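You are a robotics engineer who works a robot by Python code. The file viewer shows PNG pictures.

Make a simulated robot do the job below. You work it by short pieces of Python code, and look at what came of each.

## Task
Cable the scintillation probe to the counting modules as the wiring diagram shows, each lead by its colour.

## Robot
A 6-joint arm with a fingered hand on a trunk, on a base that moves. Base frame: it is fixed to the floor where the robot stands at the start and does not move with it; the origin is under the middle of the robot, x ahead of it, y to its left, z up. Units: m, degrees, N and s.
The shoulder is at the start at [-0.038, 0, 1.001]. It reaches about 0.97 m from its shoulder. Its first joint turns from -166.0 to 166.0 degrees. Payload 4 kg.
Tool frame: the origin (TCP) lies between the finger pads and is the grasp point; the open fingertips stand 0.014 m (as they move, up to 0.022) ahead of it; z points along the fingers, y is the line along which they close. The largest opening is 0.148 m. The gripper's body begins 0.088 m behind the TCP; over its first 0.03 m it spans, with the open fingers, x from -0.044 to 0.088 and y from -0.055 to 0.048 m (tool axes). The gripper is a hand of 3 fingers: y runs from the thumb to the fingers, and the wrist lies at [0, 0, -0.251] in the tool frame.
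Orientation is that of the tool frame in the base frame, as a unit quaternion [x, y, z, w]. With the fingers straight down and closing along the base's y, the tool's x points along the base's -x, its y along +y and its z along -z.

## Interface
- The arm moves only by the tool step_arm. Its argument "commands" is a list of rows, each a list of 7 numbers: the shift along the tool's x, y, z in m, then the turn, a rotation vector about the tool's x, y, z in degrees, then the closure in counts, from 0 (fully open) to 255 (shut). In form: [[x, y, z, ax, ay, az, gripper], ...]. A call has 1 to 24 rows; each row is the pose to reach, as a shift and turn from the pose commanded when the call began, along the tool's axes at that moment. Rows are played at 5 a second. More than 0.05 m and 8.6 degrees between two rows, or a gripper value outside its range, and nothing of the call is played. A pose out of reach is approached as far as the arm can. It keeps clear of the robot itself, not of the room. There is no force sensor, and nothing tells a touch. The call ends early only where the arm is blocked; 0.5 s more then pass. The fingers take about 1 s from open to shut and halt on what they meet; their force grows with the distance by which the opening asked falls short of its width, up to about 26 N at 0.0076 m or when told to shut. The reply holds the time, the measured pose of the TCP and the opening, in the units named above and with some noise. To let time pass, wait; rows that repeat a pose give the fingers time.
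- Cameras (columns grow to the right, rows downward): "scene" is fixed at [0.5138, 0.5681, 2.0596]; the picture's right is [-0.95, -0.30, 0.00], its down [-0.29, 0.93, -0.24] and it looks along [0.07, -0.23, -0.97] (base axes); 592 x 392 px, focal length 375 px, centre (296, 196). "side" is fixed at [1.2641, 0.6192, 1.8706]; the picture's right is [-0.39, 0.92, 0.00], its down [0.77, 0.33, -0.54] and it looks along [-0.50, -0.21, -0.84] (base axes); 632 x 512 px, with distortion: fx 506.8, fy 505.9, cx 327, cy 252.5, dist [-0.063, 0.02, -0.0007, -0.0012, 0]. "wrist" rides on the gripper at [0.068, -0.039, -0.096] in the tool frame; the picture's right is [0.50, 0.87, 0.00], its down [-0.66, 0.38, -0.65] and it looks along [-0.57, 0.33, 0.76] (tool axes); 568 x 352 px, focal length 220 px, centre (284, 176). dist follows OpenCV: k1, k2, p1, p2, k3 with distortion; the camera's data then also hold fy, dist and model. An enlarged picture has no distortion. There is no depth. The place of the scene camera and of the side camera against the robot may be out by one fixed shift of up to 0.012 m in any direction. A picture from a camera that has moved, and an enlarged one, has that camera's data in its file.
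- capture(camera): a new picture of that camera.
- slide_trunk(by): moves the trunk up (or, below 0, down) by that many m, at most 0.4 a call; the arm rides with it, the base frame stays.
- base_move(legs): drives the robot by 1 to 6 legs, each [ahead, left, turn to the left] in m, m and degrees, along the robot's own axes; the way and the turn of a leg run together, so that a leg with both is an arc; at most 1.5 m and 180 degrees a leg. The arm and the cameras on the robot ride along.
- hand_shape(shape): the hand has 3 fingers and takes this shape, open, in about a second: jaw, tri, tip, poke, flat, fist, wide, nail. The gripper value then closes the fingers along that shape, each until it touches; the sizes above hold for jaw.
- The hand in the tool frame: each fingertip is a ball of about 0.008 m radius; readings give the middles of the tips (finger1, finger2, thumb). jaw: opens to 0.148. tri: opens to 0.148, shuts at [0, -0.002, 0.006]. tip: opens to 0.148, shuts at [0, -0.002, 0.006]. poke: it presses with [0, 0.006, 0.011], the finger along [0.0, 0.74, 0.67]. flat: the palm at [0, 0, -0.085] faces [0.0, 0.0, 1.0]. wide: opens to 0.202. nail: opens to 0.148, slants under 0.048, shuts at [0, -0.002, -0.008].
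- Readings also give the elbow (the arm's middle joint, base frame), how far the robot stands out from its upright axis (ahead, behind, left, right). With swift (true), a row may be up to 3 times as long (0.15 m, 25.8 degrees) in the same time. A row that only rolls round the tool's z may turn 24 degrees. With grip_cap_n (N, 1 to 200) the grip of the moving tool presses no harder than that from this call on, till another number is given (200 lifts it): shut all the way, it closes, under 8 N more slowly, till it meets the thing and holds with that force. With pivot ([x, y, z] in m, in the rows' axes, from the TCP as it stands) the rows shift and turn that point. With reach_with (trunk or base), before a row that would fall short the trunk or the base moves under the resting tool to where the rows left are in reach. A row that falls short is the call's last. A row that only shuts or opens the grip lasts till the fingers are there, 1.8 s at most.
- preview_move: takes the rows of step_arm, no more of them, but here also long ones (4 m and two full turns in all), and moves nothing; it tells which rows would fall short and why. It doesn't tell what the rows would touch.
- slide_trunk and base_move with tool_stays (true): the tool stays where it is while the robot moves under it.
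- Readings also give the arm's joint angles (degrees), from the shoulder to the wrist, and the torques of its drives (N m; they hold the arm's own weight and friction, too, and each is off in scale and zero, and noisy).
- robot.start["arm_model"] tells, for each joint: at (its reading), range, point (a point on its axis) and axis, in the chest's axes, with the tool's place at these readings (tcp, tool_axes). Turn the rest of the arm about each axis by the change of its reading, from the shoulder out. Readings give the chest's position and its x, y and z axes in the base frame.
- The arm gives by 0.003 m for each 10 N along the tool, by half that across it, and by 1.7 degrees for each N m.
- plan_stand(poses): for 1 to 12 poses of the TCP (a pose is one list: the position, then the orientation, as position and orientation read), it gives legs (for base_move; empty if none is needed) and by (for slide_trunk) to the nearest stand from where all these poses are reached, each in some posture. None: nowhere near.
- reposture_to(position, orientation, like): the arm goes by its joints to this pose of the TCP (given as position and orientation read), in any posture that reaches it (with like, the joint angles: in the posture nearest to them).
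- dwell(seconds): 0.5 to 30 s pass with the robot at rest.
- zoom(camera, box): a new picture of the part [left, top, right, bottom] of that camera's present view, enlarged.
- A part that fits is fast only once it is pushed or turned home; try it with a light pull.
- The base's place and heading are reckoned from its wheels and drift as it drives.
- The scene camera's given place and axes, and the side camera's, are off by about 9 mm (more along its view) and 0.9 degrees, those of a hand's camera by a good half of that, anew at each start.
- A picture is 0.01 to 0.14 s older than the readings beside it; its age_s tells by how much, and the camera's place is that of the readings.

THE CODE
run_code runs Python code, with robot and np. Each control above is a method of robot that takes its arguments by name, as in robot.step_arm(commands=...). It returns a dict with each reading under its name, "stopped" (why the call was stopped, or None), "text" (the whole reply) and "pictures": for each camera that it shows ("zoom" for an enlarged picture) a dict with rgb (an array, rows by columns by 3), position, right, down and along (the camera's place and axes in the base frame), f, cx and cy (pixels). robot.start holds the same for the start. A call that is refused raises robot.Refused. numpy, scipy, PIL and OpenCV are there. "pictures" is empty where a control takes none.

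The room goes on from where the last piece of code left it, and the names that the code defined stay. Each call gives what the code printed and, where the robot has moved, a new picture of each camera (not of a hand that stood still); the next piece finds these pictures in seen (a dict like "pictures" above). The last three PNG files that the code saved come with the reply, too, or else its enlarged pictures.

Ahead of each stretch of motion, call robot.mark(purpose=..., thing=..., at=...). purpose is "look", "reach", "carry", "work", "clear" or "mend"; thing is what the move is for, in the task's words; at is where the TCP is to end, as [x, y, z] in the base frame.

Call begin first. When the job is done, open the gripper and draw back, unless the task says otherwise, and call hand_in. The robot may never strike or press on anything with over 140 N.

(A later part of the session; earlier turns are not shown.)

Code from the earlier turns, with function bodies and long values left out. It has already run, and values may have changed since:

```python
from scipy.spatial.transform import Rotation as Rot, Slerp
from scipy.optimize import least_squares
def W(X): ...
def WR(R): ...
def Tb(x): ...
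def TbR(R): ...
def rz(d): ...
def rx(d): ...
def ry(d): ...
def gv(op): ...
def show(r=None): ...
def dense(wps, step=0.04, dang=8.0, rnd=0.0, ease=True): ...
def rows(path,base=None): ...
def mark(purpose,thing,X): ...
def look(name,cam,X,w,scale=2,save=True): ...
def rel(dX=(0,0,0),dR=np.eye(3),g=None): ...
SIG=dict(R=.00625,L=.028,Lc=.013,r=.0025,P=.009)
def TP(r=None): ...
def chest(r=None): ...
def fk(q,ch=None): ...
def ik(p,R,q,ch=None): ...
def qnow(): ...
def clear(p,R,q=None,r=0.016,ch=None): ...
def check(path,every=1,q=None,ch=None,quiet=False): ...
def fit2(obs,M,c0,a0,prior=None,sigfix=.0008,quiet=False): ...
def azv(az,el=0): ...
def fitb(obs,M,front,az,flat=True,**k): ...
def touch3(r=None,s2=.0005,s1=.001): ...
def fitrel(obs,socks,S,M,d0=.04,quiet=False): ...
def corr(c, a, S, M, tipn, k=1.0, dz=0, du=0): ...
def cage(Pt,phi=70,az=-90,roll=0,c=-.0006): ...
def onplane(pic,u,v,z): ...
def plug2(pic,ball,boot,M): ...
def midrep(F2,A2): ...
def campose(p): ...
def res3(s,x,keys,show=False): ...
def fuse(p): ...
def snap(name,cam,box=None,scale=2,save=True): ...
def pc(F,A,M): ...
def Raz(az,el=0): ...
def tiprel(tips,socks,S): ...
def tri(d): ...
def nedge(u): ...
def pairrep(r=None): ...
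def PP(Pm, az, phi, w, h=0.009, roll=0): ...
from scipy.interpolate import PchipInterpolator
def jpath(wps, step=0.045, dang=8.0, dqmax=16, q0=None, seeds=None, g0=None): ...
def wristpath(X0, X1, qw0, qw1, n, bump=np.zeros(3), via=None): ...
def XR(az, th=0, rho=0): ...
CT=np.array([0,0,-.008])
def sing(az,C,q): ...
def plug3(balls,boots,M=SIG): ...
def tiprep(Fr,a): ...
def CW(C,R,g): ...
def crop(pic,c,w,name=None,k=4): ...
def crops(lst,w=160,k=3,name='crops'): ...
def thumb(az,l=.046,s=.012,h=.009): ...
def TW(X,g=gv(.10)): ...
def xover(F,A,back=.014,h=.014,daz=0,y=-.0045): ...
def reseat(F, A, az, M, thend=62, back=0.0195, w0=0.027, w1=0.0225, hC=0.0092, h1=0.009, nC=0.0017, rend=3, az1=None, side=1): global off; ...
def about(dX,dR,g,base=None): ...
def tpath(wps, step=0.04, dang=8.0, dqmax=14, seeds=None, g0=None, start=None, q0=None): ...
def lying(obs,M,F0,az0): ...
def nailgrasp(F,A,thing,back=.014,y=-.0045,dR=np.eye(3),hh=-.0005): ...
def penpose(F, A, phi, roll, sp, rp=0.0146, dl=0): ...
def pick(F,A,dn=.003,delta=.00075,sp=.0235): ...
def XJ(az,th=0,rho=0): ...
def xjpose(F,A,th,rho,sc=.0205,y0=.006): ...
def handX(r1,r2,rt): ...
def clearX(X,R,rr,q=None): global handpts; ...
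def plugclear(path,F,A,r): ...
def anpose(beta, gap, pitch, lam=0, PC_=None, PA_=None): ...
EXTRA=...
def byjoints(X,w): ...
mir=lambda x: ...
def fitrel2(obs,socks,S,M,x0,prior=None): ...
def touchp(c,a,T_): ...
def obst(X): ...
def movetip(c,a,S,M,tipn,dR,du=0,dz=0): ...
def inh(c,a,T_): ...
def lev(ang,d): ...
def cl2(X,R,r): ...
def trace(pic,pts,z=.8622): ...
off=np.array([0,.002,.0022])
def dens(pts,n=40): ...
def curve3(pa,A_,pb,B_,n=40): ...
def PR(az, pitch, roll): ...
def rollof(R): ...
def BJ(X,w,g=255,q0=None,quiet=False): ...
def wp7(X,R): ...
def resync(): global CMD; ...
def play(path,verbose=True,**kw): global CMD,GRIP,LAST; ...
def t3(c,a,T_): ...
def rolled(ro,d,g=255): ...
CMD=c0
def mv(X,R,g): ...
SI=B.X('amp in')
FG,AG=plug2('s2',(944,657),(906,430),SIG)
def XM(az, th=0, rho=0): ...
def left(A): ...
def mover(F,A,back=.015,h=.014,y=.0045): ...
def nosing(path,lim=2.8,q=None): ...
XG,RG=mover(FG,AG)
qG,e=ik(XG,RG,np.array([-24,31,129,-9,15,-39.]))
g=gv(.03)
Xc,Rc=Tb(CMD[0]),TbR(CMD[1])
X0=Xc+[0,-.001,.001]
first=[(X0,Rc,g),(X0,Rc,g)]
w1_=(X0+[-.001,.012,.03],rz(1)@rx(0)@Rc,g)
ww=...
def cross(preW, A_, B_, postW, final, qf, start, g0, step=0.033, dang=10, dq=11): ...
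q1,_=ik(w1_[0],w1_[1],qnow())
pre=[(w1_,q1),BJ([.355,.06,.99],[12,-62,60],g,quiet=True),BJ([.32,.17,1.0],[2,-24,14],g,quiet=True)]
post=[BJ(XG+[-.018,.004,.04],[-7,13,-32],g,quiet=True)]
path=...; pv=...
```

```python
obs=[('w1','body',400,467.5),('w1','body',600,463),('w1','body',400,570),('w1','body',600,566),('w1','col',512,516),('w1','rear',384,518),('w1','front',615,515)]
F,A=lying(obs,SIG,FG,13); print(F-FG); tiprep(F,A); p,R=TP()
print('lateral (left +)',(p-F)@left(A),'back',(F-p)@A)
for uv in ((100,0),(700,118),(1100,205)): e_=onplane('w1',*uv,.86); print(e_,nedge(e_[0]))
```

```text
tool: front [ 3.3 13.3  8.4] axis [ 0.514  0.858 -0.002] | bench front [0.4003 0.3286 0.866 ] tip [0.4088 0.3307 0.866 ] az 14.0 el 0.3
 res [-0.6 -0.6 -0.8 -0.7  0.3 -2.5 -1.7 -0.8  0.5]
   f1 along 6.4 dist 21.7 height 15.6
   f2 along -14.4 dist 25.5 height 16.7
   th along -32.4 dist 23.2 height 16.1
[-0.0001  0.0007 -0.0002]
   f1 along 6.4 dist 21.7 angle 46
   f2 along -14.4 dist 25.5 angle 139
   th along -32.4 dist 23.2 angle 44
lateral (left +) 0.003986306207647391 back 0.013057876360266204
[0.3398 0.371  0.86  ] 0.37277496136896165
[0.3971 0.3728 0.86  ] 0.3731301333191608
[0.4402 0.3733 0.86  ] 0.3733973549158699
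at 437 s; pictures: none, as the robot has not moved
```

```python
def mgrasp(F,A,thing,back=.0138,y=.0045,dR=np.eye(3),hh=-.0003):
    p,Rm=TP(); X=F-A*back+left(A)*y; X[2]=.86+hh; d=X-p; print('move',(d*1e3).round(1))
    mark('reach',thing,X); h=Rot.from_rotvec(Rot.from_matrix(dR).as_rotvec()*.65).as_matrix()
    rows_=([rel(d*[.65,.65,.05],h)] if np.linalg.norm(d[:2])>.006 else [])+[rel(d*[1,1,.4],dR),rel(d*[1,1,.85],dR),rel(d,dR),rel(d,dR,255),rel(d,dR,255),rel(d,dR,255)]
    play(rows_,grip_cap_n=5,verbose=False); pairrep(); tiprep(F,A)
mgrasp(F,A,'green lead',dR=rz(1)); show(); snap('w1','wrist',[184,60,404,196])
```

```text
move [ -0.8   0.3 -14.6]
h [8.7 7.9 8.8] pair dist 28.7 r [12.3 15.9 16.8] z [-8.5 -7.7 -8.6] w 0.0157
   f1 along -5.8 dist 10.9 angle 15
   f2 along -16.0 dist 12.2 angle 171
   th along -30.4 dist 13.0 angle 13
t 439.6 stopped None TCP [0.3837 0.3284 0.8602] z [ 0.0018  0.001  -1.    ] yaz -15.8 w 0.0157
  cmd-meas mm [ 0.3038  0.861  -0.8368] deg [-0.0543  0.1008 -0.1897]
  tips [[0.011, 0.0056, -0.0085], [-0.0137, 0.0081, -0.0077], [0.0006, -0.0168, -0.0086]] q [-23.8, 30.6, 0.0, 129.2, -8.2, 15.1, -41.5] tau [-1.29, -18.75, -0.44, -2.49, 0.17, 0.09, 0.01]
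at 440 s; pictures: scene, wrist, side, w1.png
```

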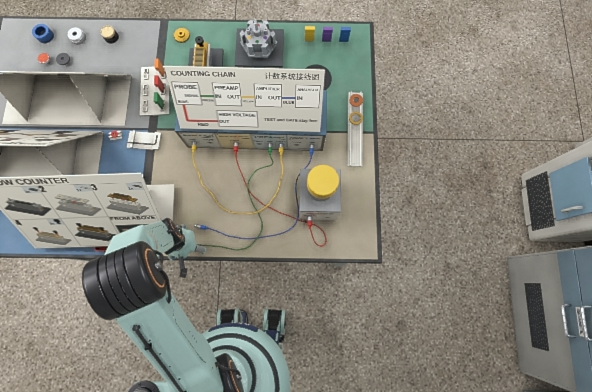

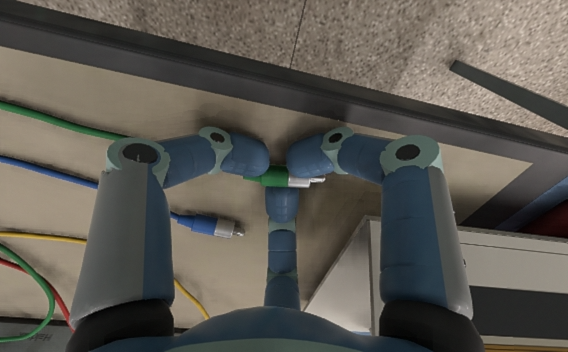

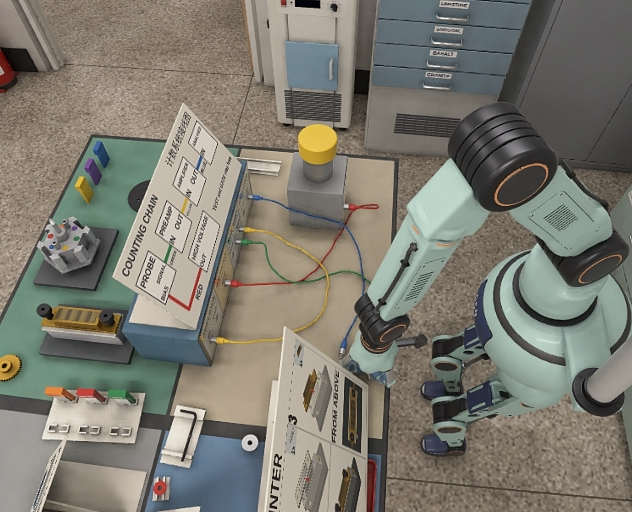

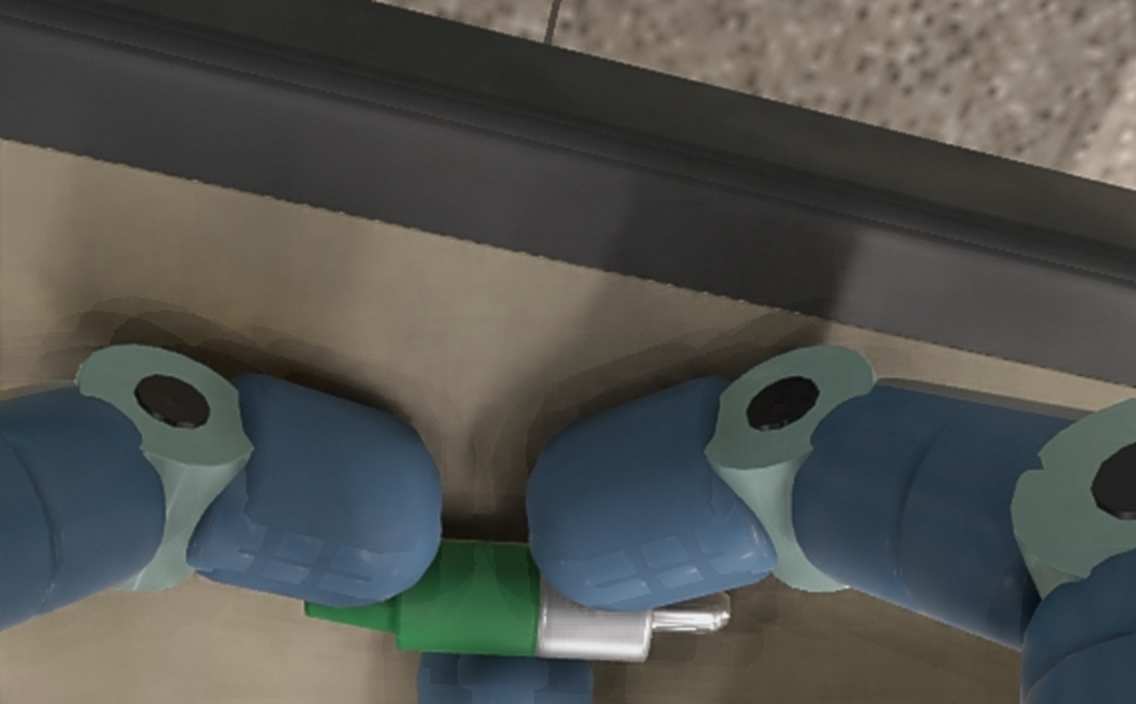

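```python
obs=[('w1','body',450,541),('w1','body',525,544),('w1','body',410,651),('w1','body',640,661),('w1','col',538,610),('w1','rear',396,620),('w1','front',650,635),('w1','ball',712,613)]
F2,A2=lying(obs,SIG,F,14); tiprep(F2,A2); p,R=TP(); azh=np.degrees(np.arctan2(*(R@[.5,.866,0])[[1,0]])); azp=np.degrees(np.arctan2(A2[1],A2[0])); print('hand az',azh,'plug',azp,'lat',(p-F2)@left(A2))
def mreseat(F,A,az,thend=62,back=.0185,w0=.024,w1=.0205,hC=.0092,h1=.009,nC=.0017,rend=3,az1=None,C=None):
    global off
    p,R=TP()
    if C is None: off=Tb(CMD[0])-p; C=p+R@CT
    az1=az if az1 is None else az1
    C0=np.array([C[0],nedge(C[0])+nC,.86+hC]); u1=(F-A*back)[0]; C1=np.array([u1,nedge(u1)+nC,.86+h1])
    tt=[2,4.5,7.5,11,15]+list(np.linspace(19.4,thend-2.5,10))+[thend]
    out=[CW((C+C0)/2-[0,0,.001],XM(az),255),CW(C0,XM(az),255),CW(C0,XM(az),gv(w0)),CW(C0,XM(az),gv(w0))]
    for th in tt:
        s=np.clip((th-22)/(thend-22),0,1); s=s*s*(3-2*s)
        out.append(CW(C0+(C1-C0)*s,XM(az+(az1-az)*s,th,rend*s),gv(w0+(w1-w0)*s)))
    return out,C1
off=np.zeros(3); uS=.383; CS=np.array([uS,nedge(uS)+.0017,.8755])
pth,C1=mreseat(np.array([uS+.014,.37,.866]),azv(-4),-4,C=CS); check(pth,every=2)
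```

```text
tool: front [ 3.3 16.6 -6.5] axis [ 0.445  0.895 -0.015] | bench front [0.4014 0.3278 0.8662] tip [0.41   0.3295 0.8664] az 10.6 el 1.0
 res [-0.5 -0.2 -0.6 -1.1 -0.6 -0.1 -2.5 -0.9 -3.8  1.9 -0.2  1.7]
   f1 along -6.3 dist 12.0 height 2.1
   f2 along -15.1 dist 11.5 height 1.5
   th along -31.0 dist 12.7 height 2.6
   f1 along -6.3 dist 12.0 angle 10
   f2 along -15.1 dist 11.5 angle 173
   th along -31.0 dist 12.7 angle 12
hand az 14.158864316312473 plug 10.606577524317403 lat 0.004439547244925929
0 [0.383 0.375 0.863] [-27.  28. 137. -14.  11. -14.] dq 27 BAD
2 [0.383 0.375 0.861] [-27.  28. 137. -14.  10. -14.] dq 0 
4 [0.383 0.375 0.861] [-26.  28. 137.  -5.   8. -24.] dq 10 
6 [0.384 0.375 0.861] [-22.  28. 139.  47.   6. -79.] dq 35 BAD
7 [0.385 0.375 0.861] [ -20.   28.  140.   77.    8. -112.] dq 33 BAD
8 [0.385 0.375 0.861] [ -17.   28.  142.   93.   12. -131.] dq 19 
10 [0.386 0.375 0.862] [ -11.   30.  143.  103.   23. -148.] dq 6 
12 [0.387 0.374 0.862] [  -4.   33.  144.  105.   33. -156.] dq 5 
14 [0.386 0.374 0.863] [   2.   38.  144.  103.   43. -163.] dq 5 
16 [0.386 0.374 0.864] [   7.   44.  142.   99.   52. -168.] dq 4 
18 [0.385 0.374 0.865] [  12.   50.  139.   93.   61. -170.] dq 4 BAD
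19 [0.386 0.374 0.865] [  13.   51.  138.   92.   63. -171.] dq 2 BAD
rows 20 max dq 35 {'table': (1, 'f150', 1), 'bin': (304, 'f150', 2), 'diag': (325, 'f150', 2), 'probe': (143, 'fore', 19), 'sign': (38, 'f150', 0), 'green': (307, 'wrist', 19), 'gcord': (122, 'wrist', 19), 'blue': (336, 'wrist', 19), 'bcord': (150, 'wrist', 19), 'yellow': (321, 'wrist', 19), 'red': (280, 'f150', 16), 'yfar': (266, 'f150', 2)}
at 440 s; pictures: none, as the robot has not moved
```

```python
def msing(az,C,q):
    def f(x):
        R=XM(az,x[0],x[1]); X=C-R@CT; qq=q.copy(); Wr=X-R[:,2]*.251; ch=chest()
        for it in range(20):
            P_,R_,pts,ax=fk(qq,ch); J=np.cross(ax[:3],pts[4]-pts[:3]).T; qq[:3]+=np.degrees(np.linalg.solve(J,Wr-pts[4]))
        P_,R_,pts,ax=fk(qq,ch); return (ax[3]*np.sign(ax[3]@R[:,2])-R[:,2])
    return least_squares(f,[5,10]).x
def mreseat(F,A,az,rho0,thend=62,back=.0185,w0=.024,w1=.0205,hC=.0092,h1=.009,nC=.0017,rend=3,az1=None,C=None,dr=0):
    global off
    p,R=TP()
    if C is None: off=Tb(CMD[0])-p; C=p+R@CT
    az1=az if az1 is None else az1
    C0=np.array([C[0],nedge(C[0])+nC,.86+hC]); u1=(F-A*back)[0]; C1=np.array([u1,nedge(u1)+nC,.86+h1])
    ths,rhs=msing(az,C0+off,qnow()); rhs+=dr; k=(rhs-rho0)/ths; print('sing %.1f %.1f k %.2f'%(ths,rhs,k))
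    tt=[ths-2.2-4.4*i for i in range(10) if ths-2.2-4.4*i>1][::-1]+list(np.linspace(ths+2.2,thend-2.5,int(round((thend-ths-4.7)/4.5))+1))+[thend]
    rf=PchipInterpolator([0,ths,ths+5,ths+16,thend-14,thend],[rho0,rhs,rhs+5*k*.95,rhs+9*k,(rhs+9*k+rend)/2+1,rend])
    R0=XM(az,0,rho0); out=[CW((C+C0)/2-[0,0,.001],R0,255),CW(C0,R0,255),CW(C0,R0,gv(w0)),CW(C0,R0,gv(w0))]
    for th in tt:
        s=np.clip((th-22)/(thend-22),0,1); s=s*s*(3-2*s)
        out.append(CW(C0+(C1-C0)*s,XM(az+(az1-az)*s,th,float(rf(th))),gv(w0+(w1-w0)*s)))
    return out,C1
azS=-.5; print(msing(azS,CS,qnow()))
p,R=TP(); off=Tb(CMD[0])-p; C=p+R@CT
wps=[CW(C+[-.001,.001,.007],XM(14),255),CW([.378,.345,.881],XM(9,0,2.5),255),CW([.378,.365,.880],XM(2,0,6),255),CW(CS,XM(azS,0,8),255)]
c0=CMD; CMD=[W(wps[0][0]),WR(wps[0][1])]; carry=[wps[0]]+dense(wps[1:],step=.011,dang=3.5,rnd=.6); CMD=c0
q_=check(carry,every=1)
pth,C1=mreseat(np.array([uS+.014,.37,.866]),azv(-4),azS,8,C=CS,az1=-4); check(pth,every=1,q=q_)
```

```text
[5.2932 5.1849]
0 [0.383 0.33  0.866] [-24.  30. 130.  -8.  16. -41.] dq 1 
1 [0.381 0.335 0.868] [-24.  29. 131. -10.  14. -38.] dq 3 
2 [0.378 0.343 0.872] [-25.  27. 134. -15.  12. -30.] dq 8 
3 [0.377 0.352 0.872] [-26.  26. 137. -24.   9. -16.] dq 14 
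4 [0.378 0.361 0.872] [-27.  26. 139. -42.   7.   6.] dq 22 BAD
5 [0.38  0.37  0.869] [-29.  26. 141. -75.   6.  44.] dq 38 BAD
6 [0.382 0.374 0.867] [-30.  26. 142. -90.   7.  61.] dq 17 
rows 7 max dq 38 {'table': (6, 'f30', 0), 'bin': (266, 'f150', 0), 'diag': (287, 'f150', 0), 'probe': (299, 'f270', 0), 'sign': (17, 'palm', 0), 'green': (335, 'palm', 0), 'gcord': (201, 'f270', 0), 'blue': (429, 'palm', 0), 'bcord': (278, 'f270', 0), 'yellow': (366, 'palm', 0), 'red': (262, 'f150', 0), 'yfar': (228, 'f150', 0)}
sing 5.0 4.6 k -0.70
0 [0.382 0.374 0.863] [-30.  27. 142. -96.   7.  67.] dq 6 
1 [0.382 0.374 0.861] [-30.  27. 142. -99.   7.  70.] dq 3 
2 [0.382 0.374 0.861] [-30.  27. 142. -99.   7.  70.] dq 0 
3 [0.382 0.374 0.861] [-30.  27. 142. -99.   7.  70.] dq 0 
4 [0.383 0.374 0.861] [ -27.   27.  142. -101.    3.   69.] dq 4 
5 [0.383 0.374 0.861] [ -23.   27.  141. -104.   -3.   68.] dq 6 
6 [0.384 0.375 0.861] [ -19.   28.  141. -100.   -9.   61.] dq 7 
7 [0.385 0.375 0.861] [-16.  29. 141. -96. -14.  54.] dq 7 
8 [0.385 0.375 0.861] [-13.  29. 141. -93. -19.  48.] dq 7 
9 [0.386 0.375 0.862] [-10.  31. 141. -88. -24.  40.] dq 8 
10 [0.386 0.375 0.862] [ -6.  32. 142. -85. -28.  33.] dq 6 
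11 [0.386 0.375 0.862] [ -3.  34. 142. -83. -33.  28.] dq 6 
12 [0.386 0.375 0.862] [ -1.  36. 142. -81. -38.  23.] dq 5 
13 [0.386 0.374 0.863] [  2.  38. 143. -81. -43.  19.] dq 5 
14 [0.385 0.374 0.863] [  5.  41. 142. -82. -48.  16.] dq 5 
15 [0.385 0.374 0.864] [  7.  44. 142. -83. -52.  14.] dq 4 
16 [0.385 0.374 0.864] [ 10.  47. 141. -85. -56.  12.] dq 4 
17 [0.385 0.374 0.865] [ 12.  50. 139. -87. -60.  10.] dq 4 
18 [0.385 0.374 0.865] [ 13.  51. 138. -88. -63.   9.] dq 2 
rows 19 max dq 8 {'table': (0, 'f150', 7), 'bin': (303, 'f150', 7), 'diag': (325, 'f150', 6), 'probe': (142, 'fore', 18), 'sign': (36, 'f150', 0), 'green': (307, 'wrist', 18), 'gcord': (121, 'wrist', 18), 'blue': (336, 'wrist', 18), 'bcord': (149, 'wrist', 18), 'yellow': (321, 'wrist', 18), 'red': (280, 'f150', 15), 'yfar': (266, 'f150', 6)}
at 440 s; pictures: none, as the robot has not moved
```

```python
p,R=TP(); off=Tb(CMD[0])-p; C=p+R@CT; RHO=4.2
wS=CW(CS,XM(azS,0,RHO),255); qS,_=ik(wS[0],wS[1],np.array([-28,26,140,-65,6,35.])); print(qS)
w0_=CW(C+[-.001,.001,.007],XM(14),255); q0_,_=ik(w0_[0],w0_[1],qnow())
m=BJ([.378,.352,.873],q0_[3:]*.45+qS[3:]*.55)
carry=[w0_]+tpath([m[0],wS],step=.011,dang=3.5,dqmax=11,seeds={0:m[1],1:qS},start=w0_[:2],q0=q0_)
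q_=check(carry,every=1); pv=robot.preview_move(commands=rows(carry)); print(pv['text'][:100])
if 'every row' in pv['text']:
    mark('carry','green lead',wS[0]); play(carry); snap('w1','wrist',[184,60,404,196]); look('s4','side',[.33,.35,.87],130)
```

```text
[-28.4739  26.5076 139.6003 -42.5605   7.0876  11.9388]
[0.378 0.352 0.873] [-26.  27. 136. -27.  11. -12.] [-106.   86.  141.]
0 [0.383 0.33  0.866] [-24.  30. 130.  -8.  16. -41.] dq 1 
1 [0.381 0.334 0.868] [-24.  29. 131. -12.  15. -36.] dq 5 
2 [0.379 0.342 0.872] [-25.  28. 133. -19.  13. -25.] dq 11 
3 [0.378 0.35  0.873] [-26.  27. 135. -26.  11. -14.] dq 11 
4 [0.379 0.36  0.872] [-27.  26. 137. -33.  10.  -3.] dq 11 
5 [0.381 0.37  0.869] [-28.  26. 139. -40.   8.   8.] dq 11 
6 [0.382 0.374 0.867] [-28.  27. 140. -43.   7.  12.] dq 4 
rows 7 max dq 11 {'table': (6, 'f30', 0), 'bin': (266, 'f150', 0), 'diag': (287, 'f150', 0), 'probe': (299, 'f270', 0), 'sign': (17, 'palm', 0), 'green': (335, 'palm', 0), 'gcord': (201, 'f270', 0), 'blue': (429, 'palm', 0), 'bcord': (278, 'f270', 0), 'yellow': (366, 'palm', 0), 'red': (262, 'f150', 0), 'yfar': (228, 'f150', 0)}
every row is in reach
fingertips at the last pose, as now bent (base frame): [[0.881, 0.63, 0.876], 
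t 441.5 stopped None TCP [0.3821 0.3752 0.8678] z [-0.0022 -0.0716 -0.9974] yaz -30.2 w 0.0146
  cmd-meas mm [ 0.3173 -0.996  -0.6196] deg [-0.0923 -0.1118 -0.2738]
  tips [[0.0126, 0.0071, -0.0078], [-0.0137, 0.0081, -0.0077], [0.0006, -0.0168, -0.0086]] q [-28.5, 26.3, 0.0, 139.8, -41.6, 7.2, 10.7] tau [-0.89, -16.11, -0.32, -1.99, 0.17, -0.05, 0.0]
at 441 s; pictures: scene, wrist, side, w1.png, s4.png
```

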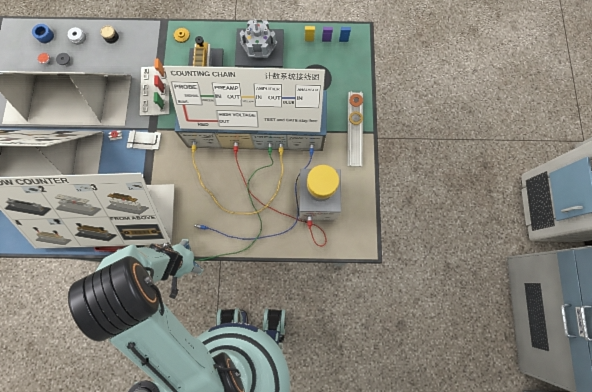

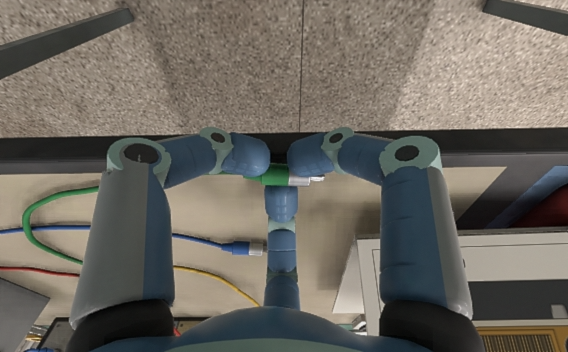

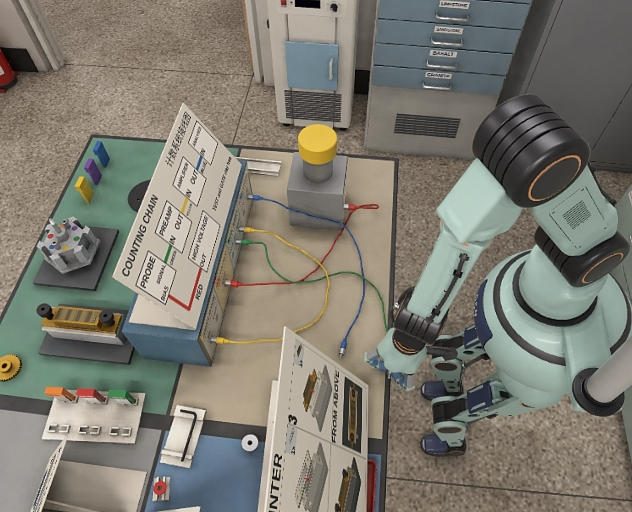

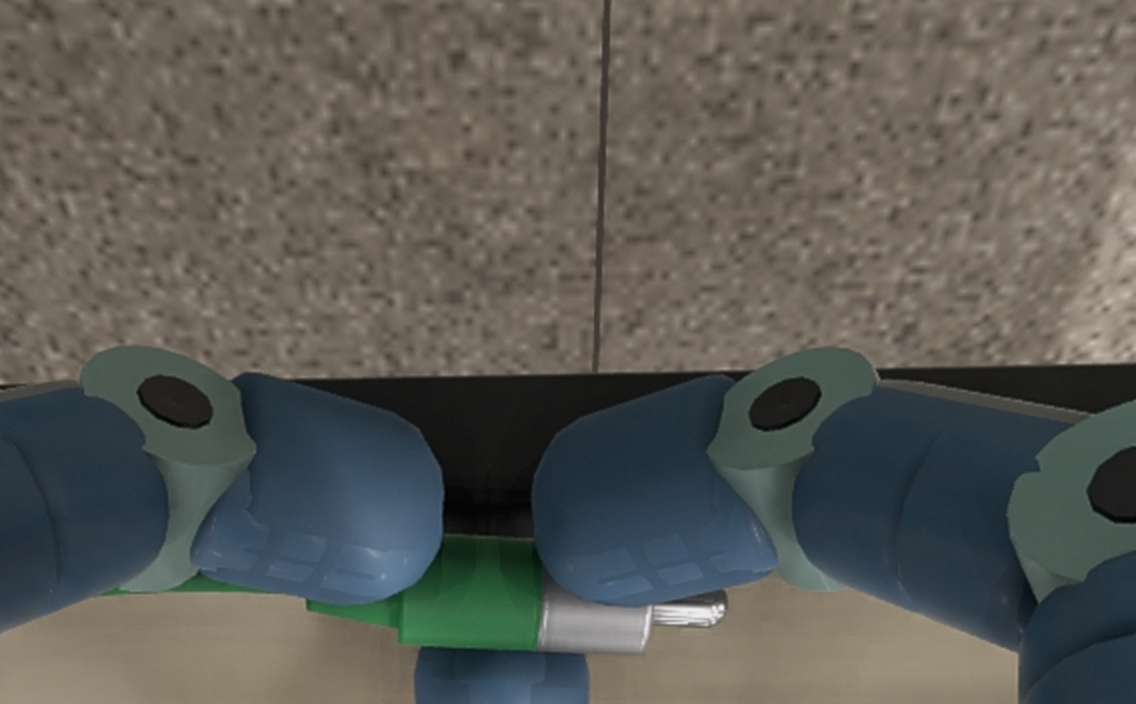

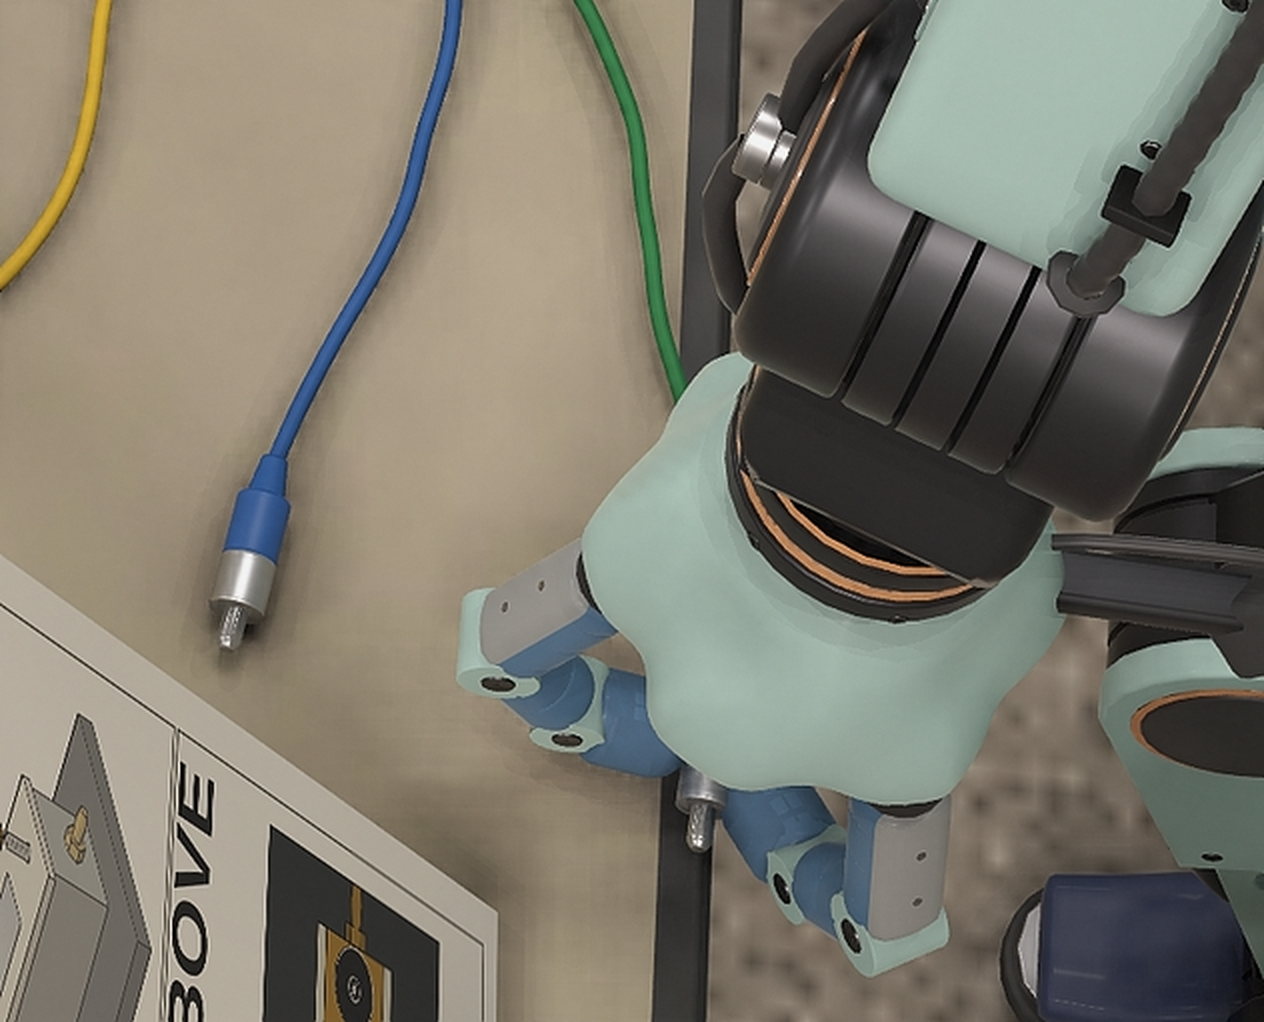

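```python
obs=[('w1','body',450,534),('w1','body',530,538),('w1','body',410,643),('w1','body',640,653),('w1','col',541,610),('w1','rear',400,620),('w1','front',650,628),('w1','ball',708,608),('s4','ball',700,838)]
p,R=TP(); c,a=fit2(obs,SIG,R.T@np.array([.016,-.004,.006]),R.T@azv(-3),touch3(s2=.0015,s1=None))
F,A=p+R@c,R@a; tiprep(F,A); print('mid',F-A*.014,'edge',nedge(F[0]-.014),'C',p+R@CT)
for dr in (0,.3,-.3,.6,-.6):
    path,C1=mreseat(F,A,azS,RHO,az1=-4,nC=.0008,hC=.0088,h1=.0095,dr=dr)
    pv=robot.preview_move(commands=rows(path)); print(dr,pv['text'][:100])
    if 'every row' in pv['text']: break
check(path,every=2)
```

```text
tool: front [ 3.4 17.2 -5.4] axis [ 0.488  0.867 -0.097] | bench front [0.3992 0.3702 0.8737] tip [0.4079 0.3702 0.8746] az -0.5 el 5.5
 res [-0.2  0.2  0.3 -2.5  0.1  0.4 -0.8  1.5  0.3  0.8  0.4 -0.1 -0.   1.1 -0.4 -0.1 -2.1]
   f1 along -4.0 dist 13.3 height 1.8
   f2 along -16.0 dist 11.1 height 4.5
   th along -30.5 dist 15.5 height 5.1
   f1 along -4.0 dist 13.3 angle 8
   f2 along -16.0 dist 11.1 angle 156
   th along -30.5 dist 15.5 angle 19
mid [0.3852 0.3703 0.8724] edge 0.3730559411052775 C [0.3826 0.3761 0.8759]
sing 5.0 4.6 k 0.09
0 every row is in reach
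fingertips at the last pose, as now bent (base frame): [[0.875, 0.626, 0.879],
0 [0.382 0.373 0.863] [-28.  27. 139. -46.   7.  15.] dq 5 
2 [0.382 0.372 0.86 ] [-28.  28. 139. -48.   6.  17.] dq 0 
4 [0.383 0.372 0.86 ] [-26.  28. 140. -49.   3.  17.] dq 4 
6 [0.384 0.372 0.86 ] [-20.  28. 143. -53.  -9.  14.] dq 6 
8 [0.385 0.372 0.861] [-14.  29. 145. -60. -20.  14.] dq 5 
9 [0.386 0.372 0.861] [-10.  30. 145. -63. -25.  13.] dq 5 BAD
10 [0.386 0.372 0.861] [ -7.  32. 145. -66. -30.  13.] dq 5 BAD
11 [0.386 0.372 0.862] [ -4.  34. 145. -69. -35.  12.] dq 5 BAD
12 [0.387 0.372 0.862] [ -1.  36. 145. -71. -40.  11.] dq 5 
14 [0.387 0.372 0.863] [  5.  41. 144. -77. -49.   9.] dq 4 
16 [0.387 0.372 0.864] [  9.  47. 141. -83. -57.   9.] dq 4 
18 [0.388 0.372 0.865] [ 12.  51. 138. -88. -63.  10.] dq 2 
rows 19 max dq 6 {'table': (1, 'tip', 1), 'bin': (303, 'f150', 2), 'diag': (324, 'f150', 2), 'probe': (143, 'fore', 18), 'sign': (36, 'f150', 0), 'green': (305, 'wrist', 18), 'gcord': (120, 'wrist', 18), 'blue': (335, 'wrist', 18), 'bcord': (149, 'wrist', 18), 'yellow': (319, 'wrist', 18), 'red': (279, 'f150', 16), 'yfar': (265, 'f150', 2)}
at 441 s; pictures: scene, wrist, side
```

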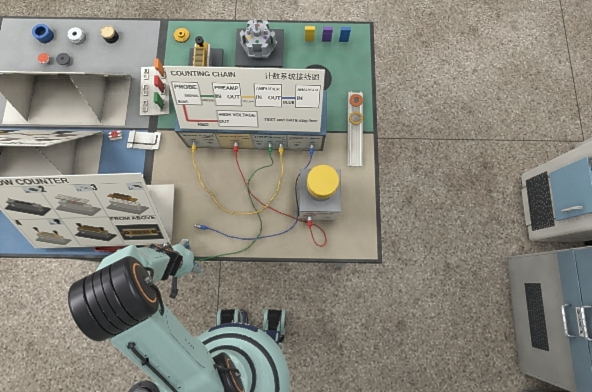

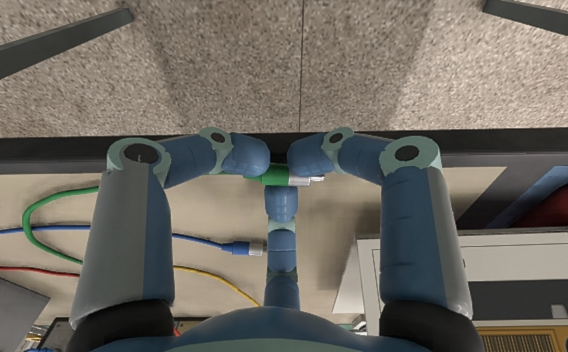

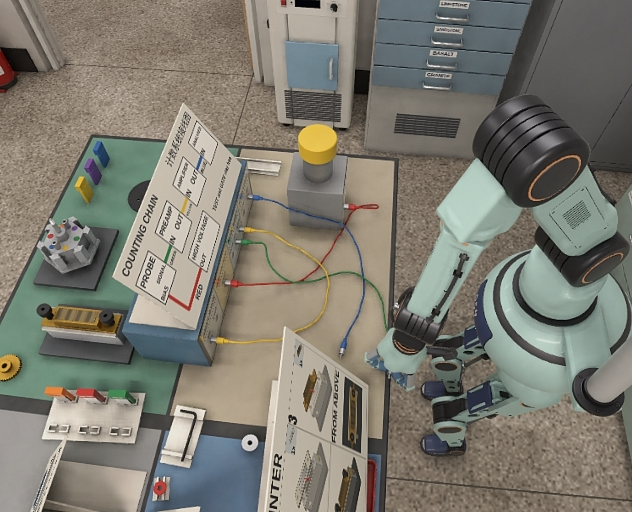

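```python
path,C1=mreseat(F,A,azS,RHO,az1=-4,nC=.0014,hC=.0088,h1=.0095,w0=.025,w1=.0215)
pv=robot.preview_move(commands=rows(path)); print(pv['text'][:100])
if 'every row' in pv['text']:
    mark('reach','green lead',path[-1][0]); play(path)
    snap('w1','wrist',[204,86,384,198]); look('s3','scene',F-A*.014,60); look('s4','side',F-A*.014,60)
```

```text
sing 5.0 4.6 k 0.08
every row is in reach
fingertips at the last pose, as now bent (base frame): [[0.875, 0.627, 0.879],
t 446.2 stopped None TCP [0.3877 0.3729 0.8662] z [ 0.8817 -0.0851 -0.4641] yaz -52.4 w 0.0214
  cmd-meas mm [-0.0343 -0.4541 -1.1875] deg [ 0.2191  0.2835 -0.1817]
  tips [[0.0159, 0.0089, -0.0081], [-0.016, 0.0089, -0.0082], [0.0, -0.0189, -0.0077]] q [12.3, 51.4, 0.0, 138.2, -88.0, -63.1, 9.4] tau [-0.33, -19.27, -0.49, -0.17, -0.22, -0.69, 0.08]
at 446 s; pictures: scene, wrist, side, w1.png, s3.png, s4.png
```

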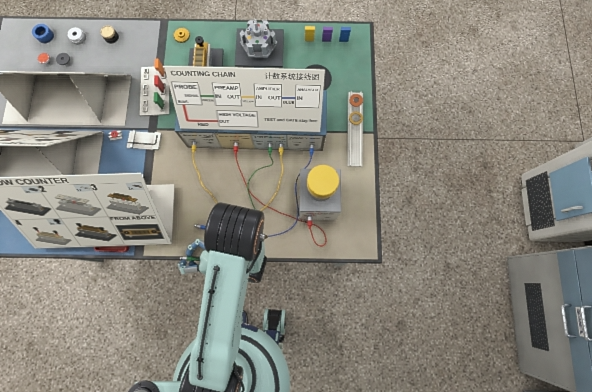

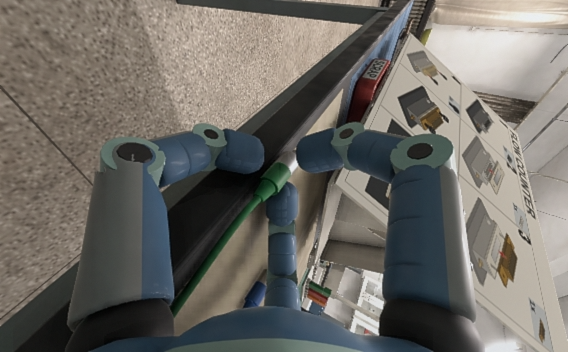

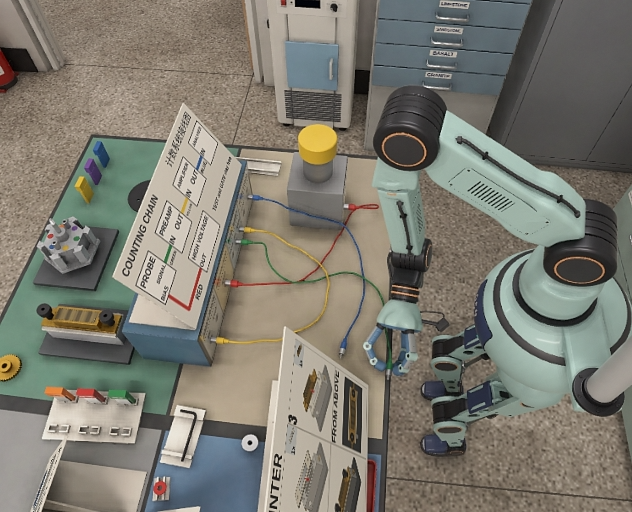

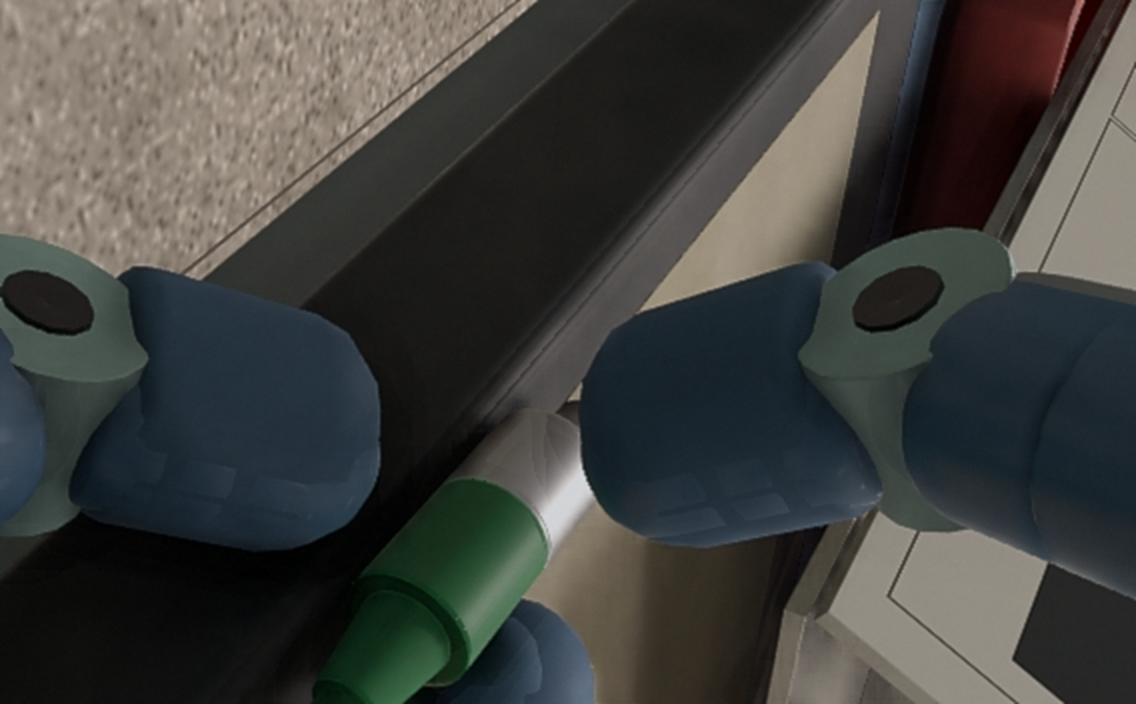

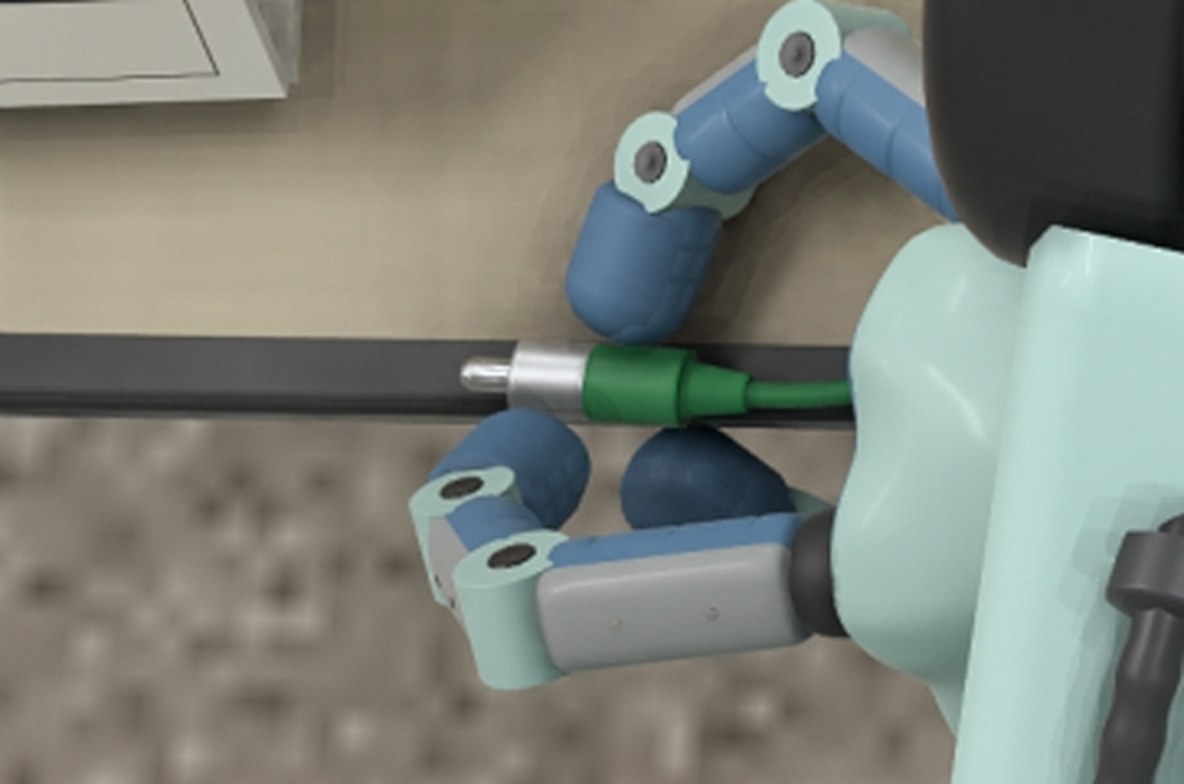

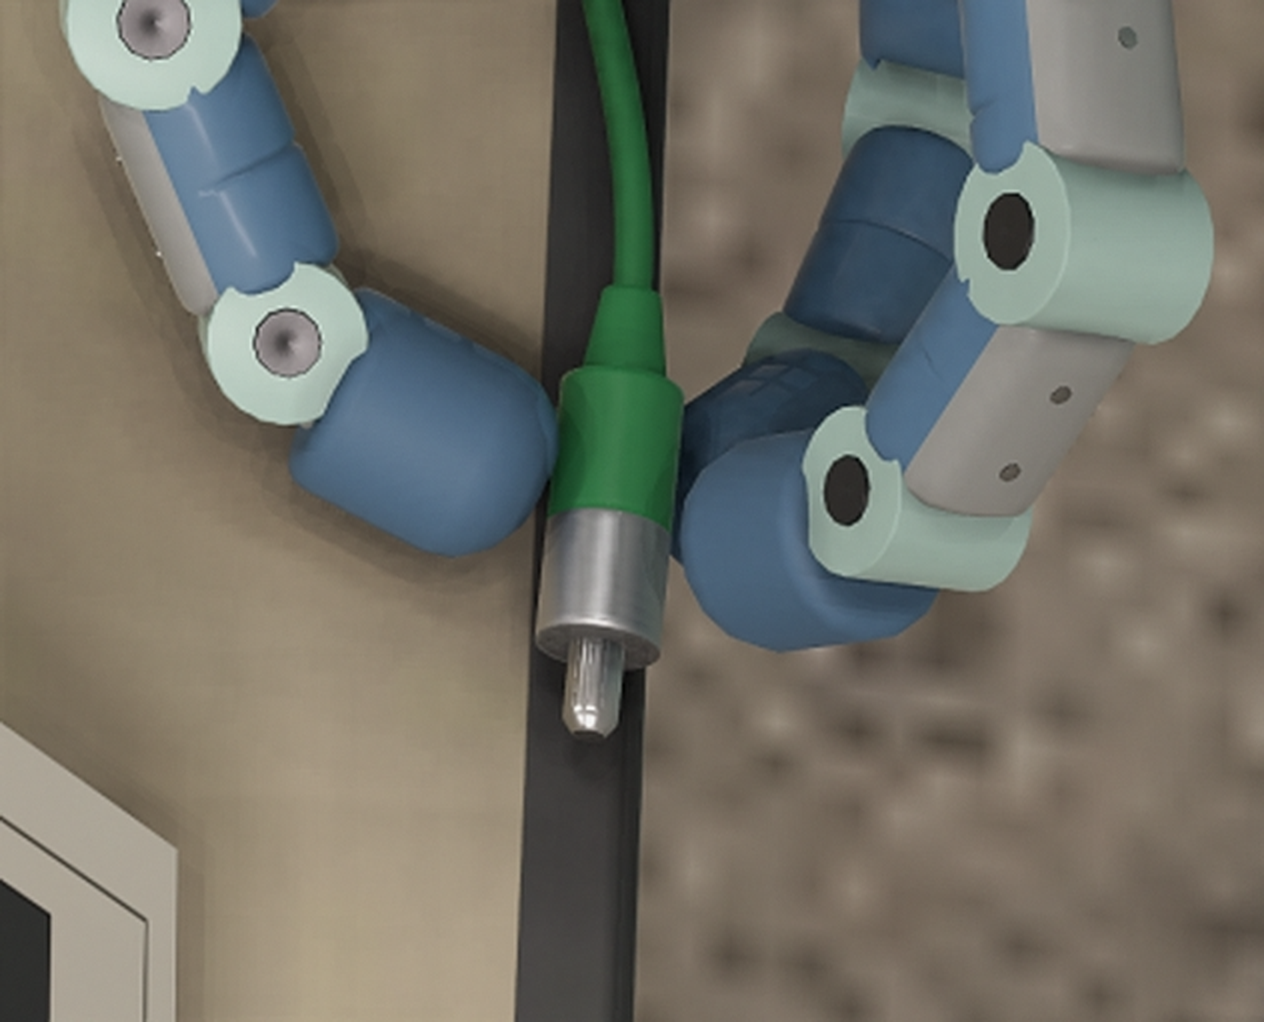

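```python
obs=[('w1','body',362,576),('w1','body',448,481),('w1','body',500,425),('w1','body',465,672),('w1','body',548,566),('w1','body',590,508),('w1','col',515,495),('w1','rear',425,592),
     ('s3','body',530,341),('s3','body',680,349),('s3','body',600,420),('s3','body',670,425),('s3','ball',477,374),('s3','rear',681,390),('s3','col',584,385),('s3','front',509,378),
     ('s4','body',560,390),('s4','body',538,615),('s4','body',682,415),('s4','body',662,640),('s4','ball',591,712),('s4','col',610,510),('s4','front',600,626)]
p,R=TP(); c,a=fit2(obs,SIG,R.T@(F-[0,.002,.007]-p),R.T@azv(-3))
F3,A3=p+R@c,R@a; tiprep(F3,A3); C=p+R@CT; print('C',C,'back',(F3-C)@A3,'lat',(C-F3)@left(A3),'up',(C-F3)[2],'edge',nedge(F3[0]))
```

```text
tool: front [-1.5  7.6 10.2] axis [0.257 0.404 0.878] | bench front [0.399  0.3673 0.8664] tip [0.4078 0.3669 0.8665] az -2.6 el 0.8
 res [-0.7 -0.4 -0.7 -0.4 -0.1 -1.2 -0.5  0.2 -2.1 -0.8 -0.8 -0.8  2.1  4.5  5.  -0.5 -1.8 -2.3 -0.6 -0.4 -0.2 -0.2  0.2 -0.2 -0.4  0.3  0.2 -1.4 -0.1 -1.  -0.5  0.3  0.6]
   f1 along -11.0 dist 22.8 height 16.6
   f2 along -19.3 dist 13.3 height 4.2
   th along -26.0 dist 18.6 height -11.7
   f1 along -11.0 dist 22.8 angle 47
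   f2 along -19.3 dist 13.3 angle 162
   th along -26.0 dist 18.6 angle -39
C [0.3806 0.3738 0.8694] back 0.01864537308630855 lat 0.005686791549016988 up 0.0030265066415776642 edge 0.3731417267577313
at 446 s; pictures: none, as the robot has not moved
```

```python
w2_=about([0,0,.0003],np.eye(3),255)
mark('reach','green lead',w2_[0])
play([w2_,w2_,w2_],grip_cap_n=10,verbose=False); pairrep()
mark('carry','green lead',w2_[0]+[0,0,.02])
play([rel([0,0,.008]),rel([-.004,-.004,.022])]); pairrep()
snap('w1','wrist',[204,86,384,198]); look('s3','scene',F3-A3*.014+[0,0,.02],60); look('s4','side',F3-A3*.014+[0,0,.02],60)
```

```text
h [18.7 10.1 -0.5] pair dist 22.2 r [11.9 13.4 12.4] z [-8.5 -8.6 -7.9] w 0.0103
t 448.5 stopped None TCP [0.3833 0.3697 0.8877] z [ 0.8819 -0.0859 -0.4636] yaz -52.6 w 0.01
  cmd-meas mm [ 0.304  -1.3063 -0.3875] deg [ 0.1762  0.324  -0.104 ]
  tips [[0.0074, 0.0041, -0.0104], [-0.0112, 0.0077, -0.0078], [-0.0001, -0.0125, -0.0085]] q [13.0, 47.2, 0.0, 139.4, -90.1, -62.8, 12.7] tau [-1.0, -18.74, -0.2, -0.25, -0.09, -0.7, 0.18]
h [38.7 33.  21.7] pair dist 23.1 r [ 8.5 13.6 12.5] z [-10.4  -7.8  -8.5] w 0.01
at 449 s; pictures: scene, wrist, side, w1.png, s3.png, s4.png
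```

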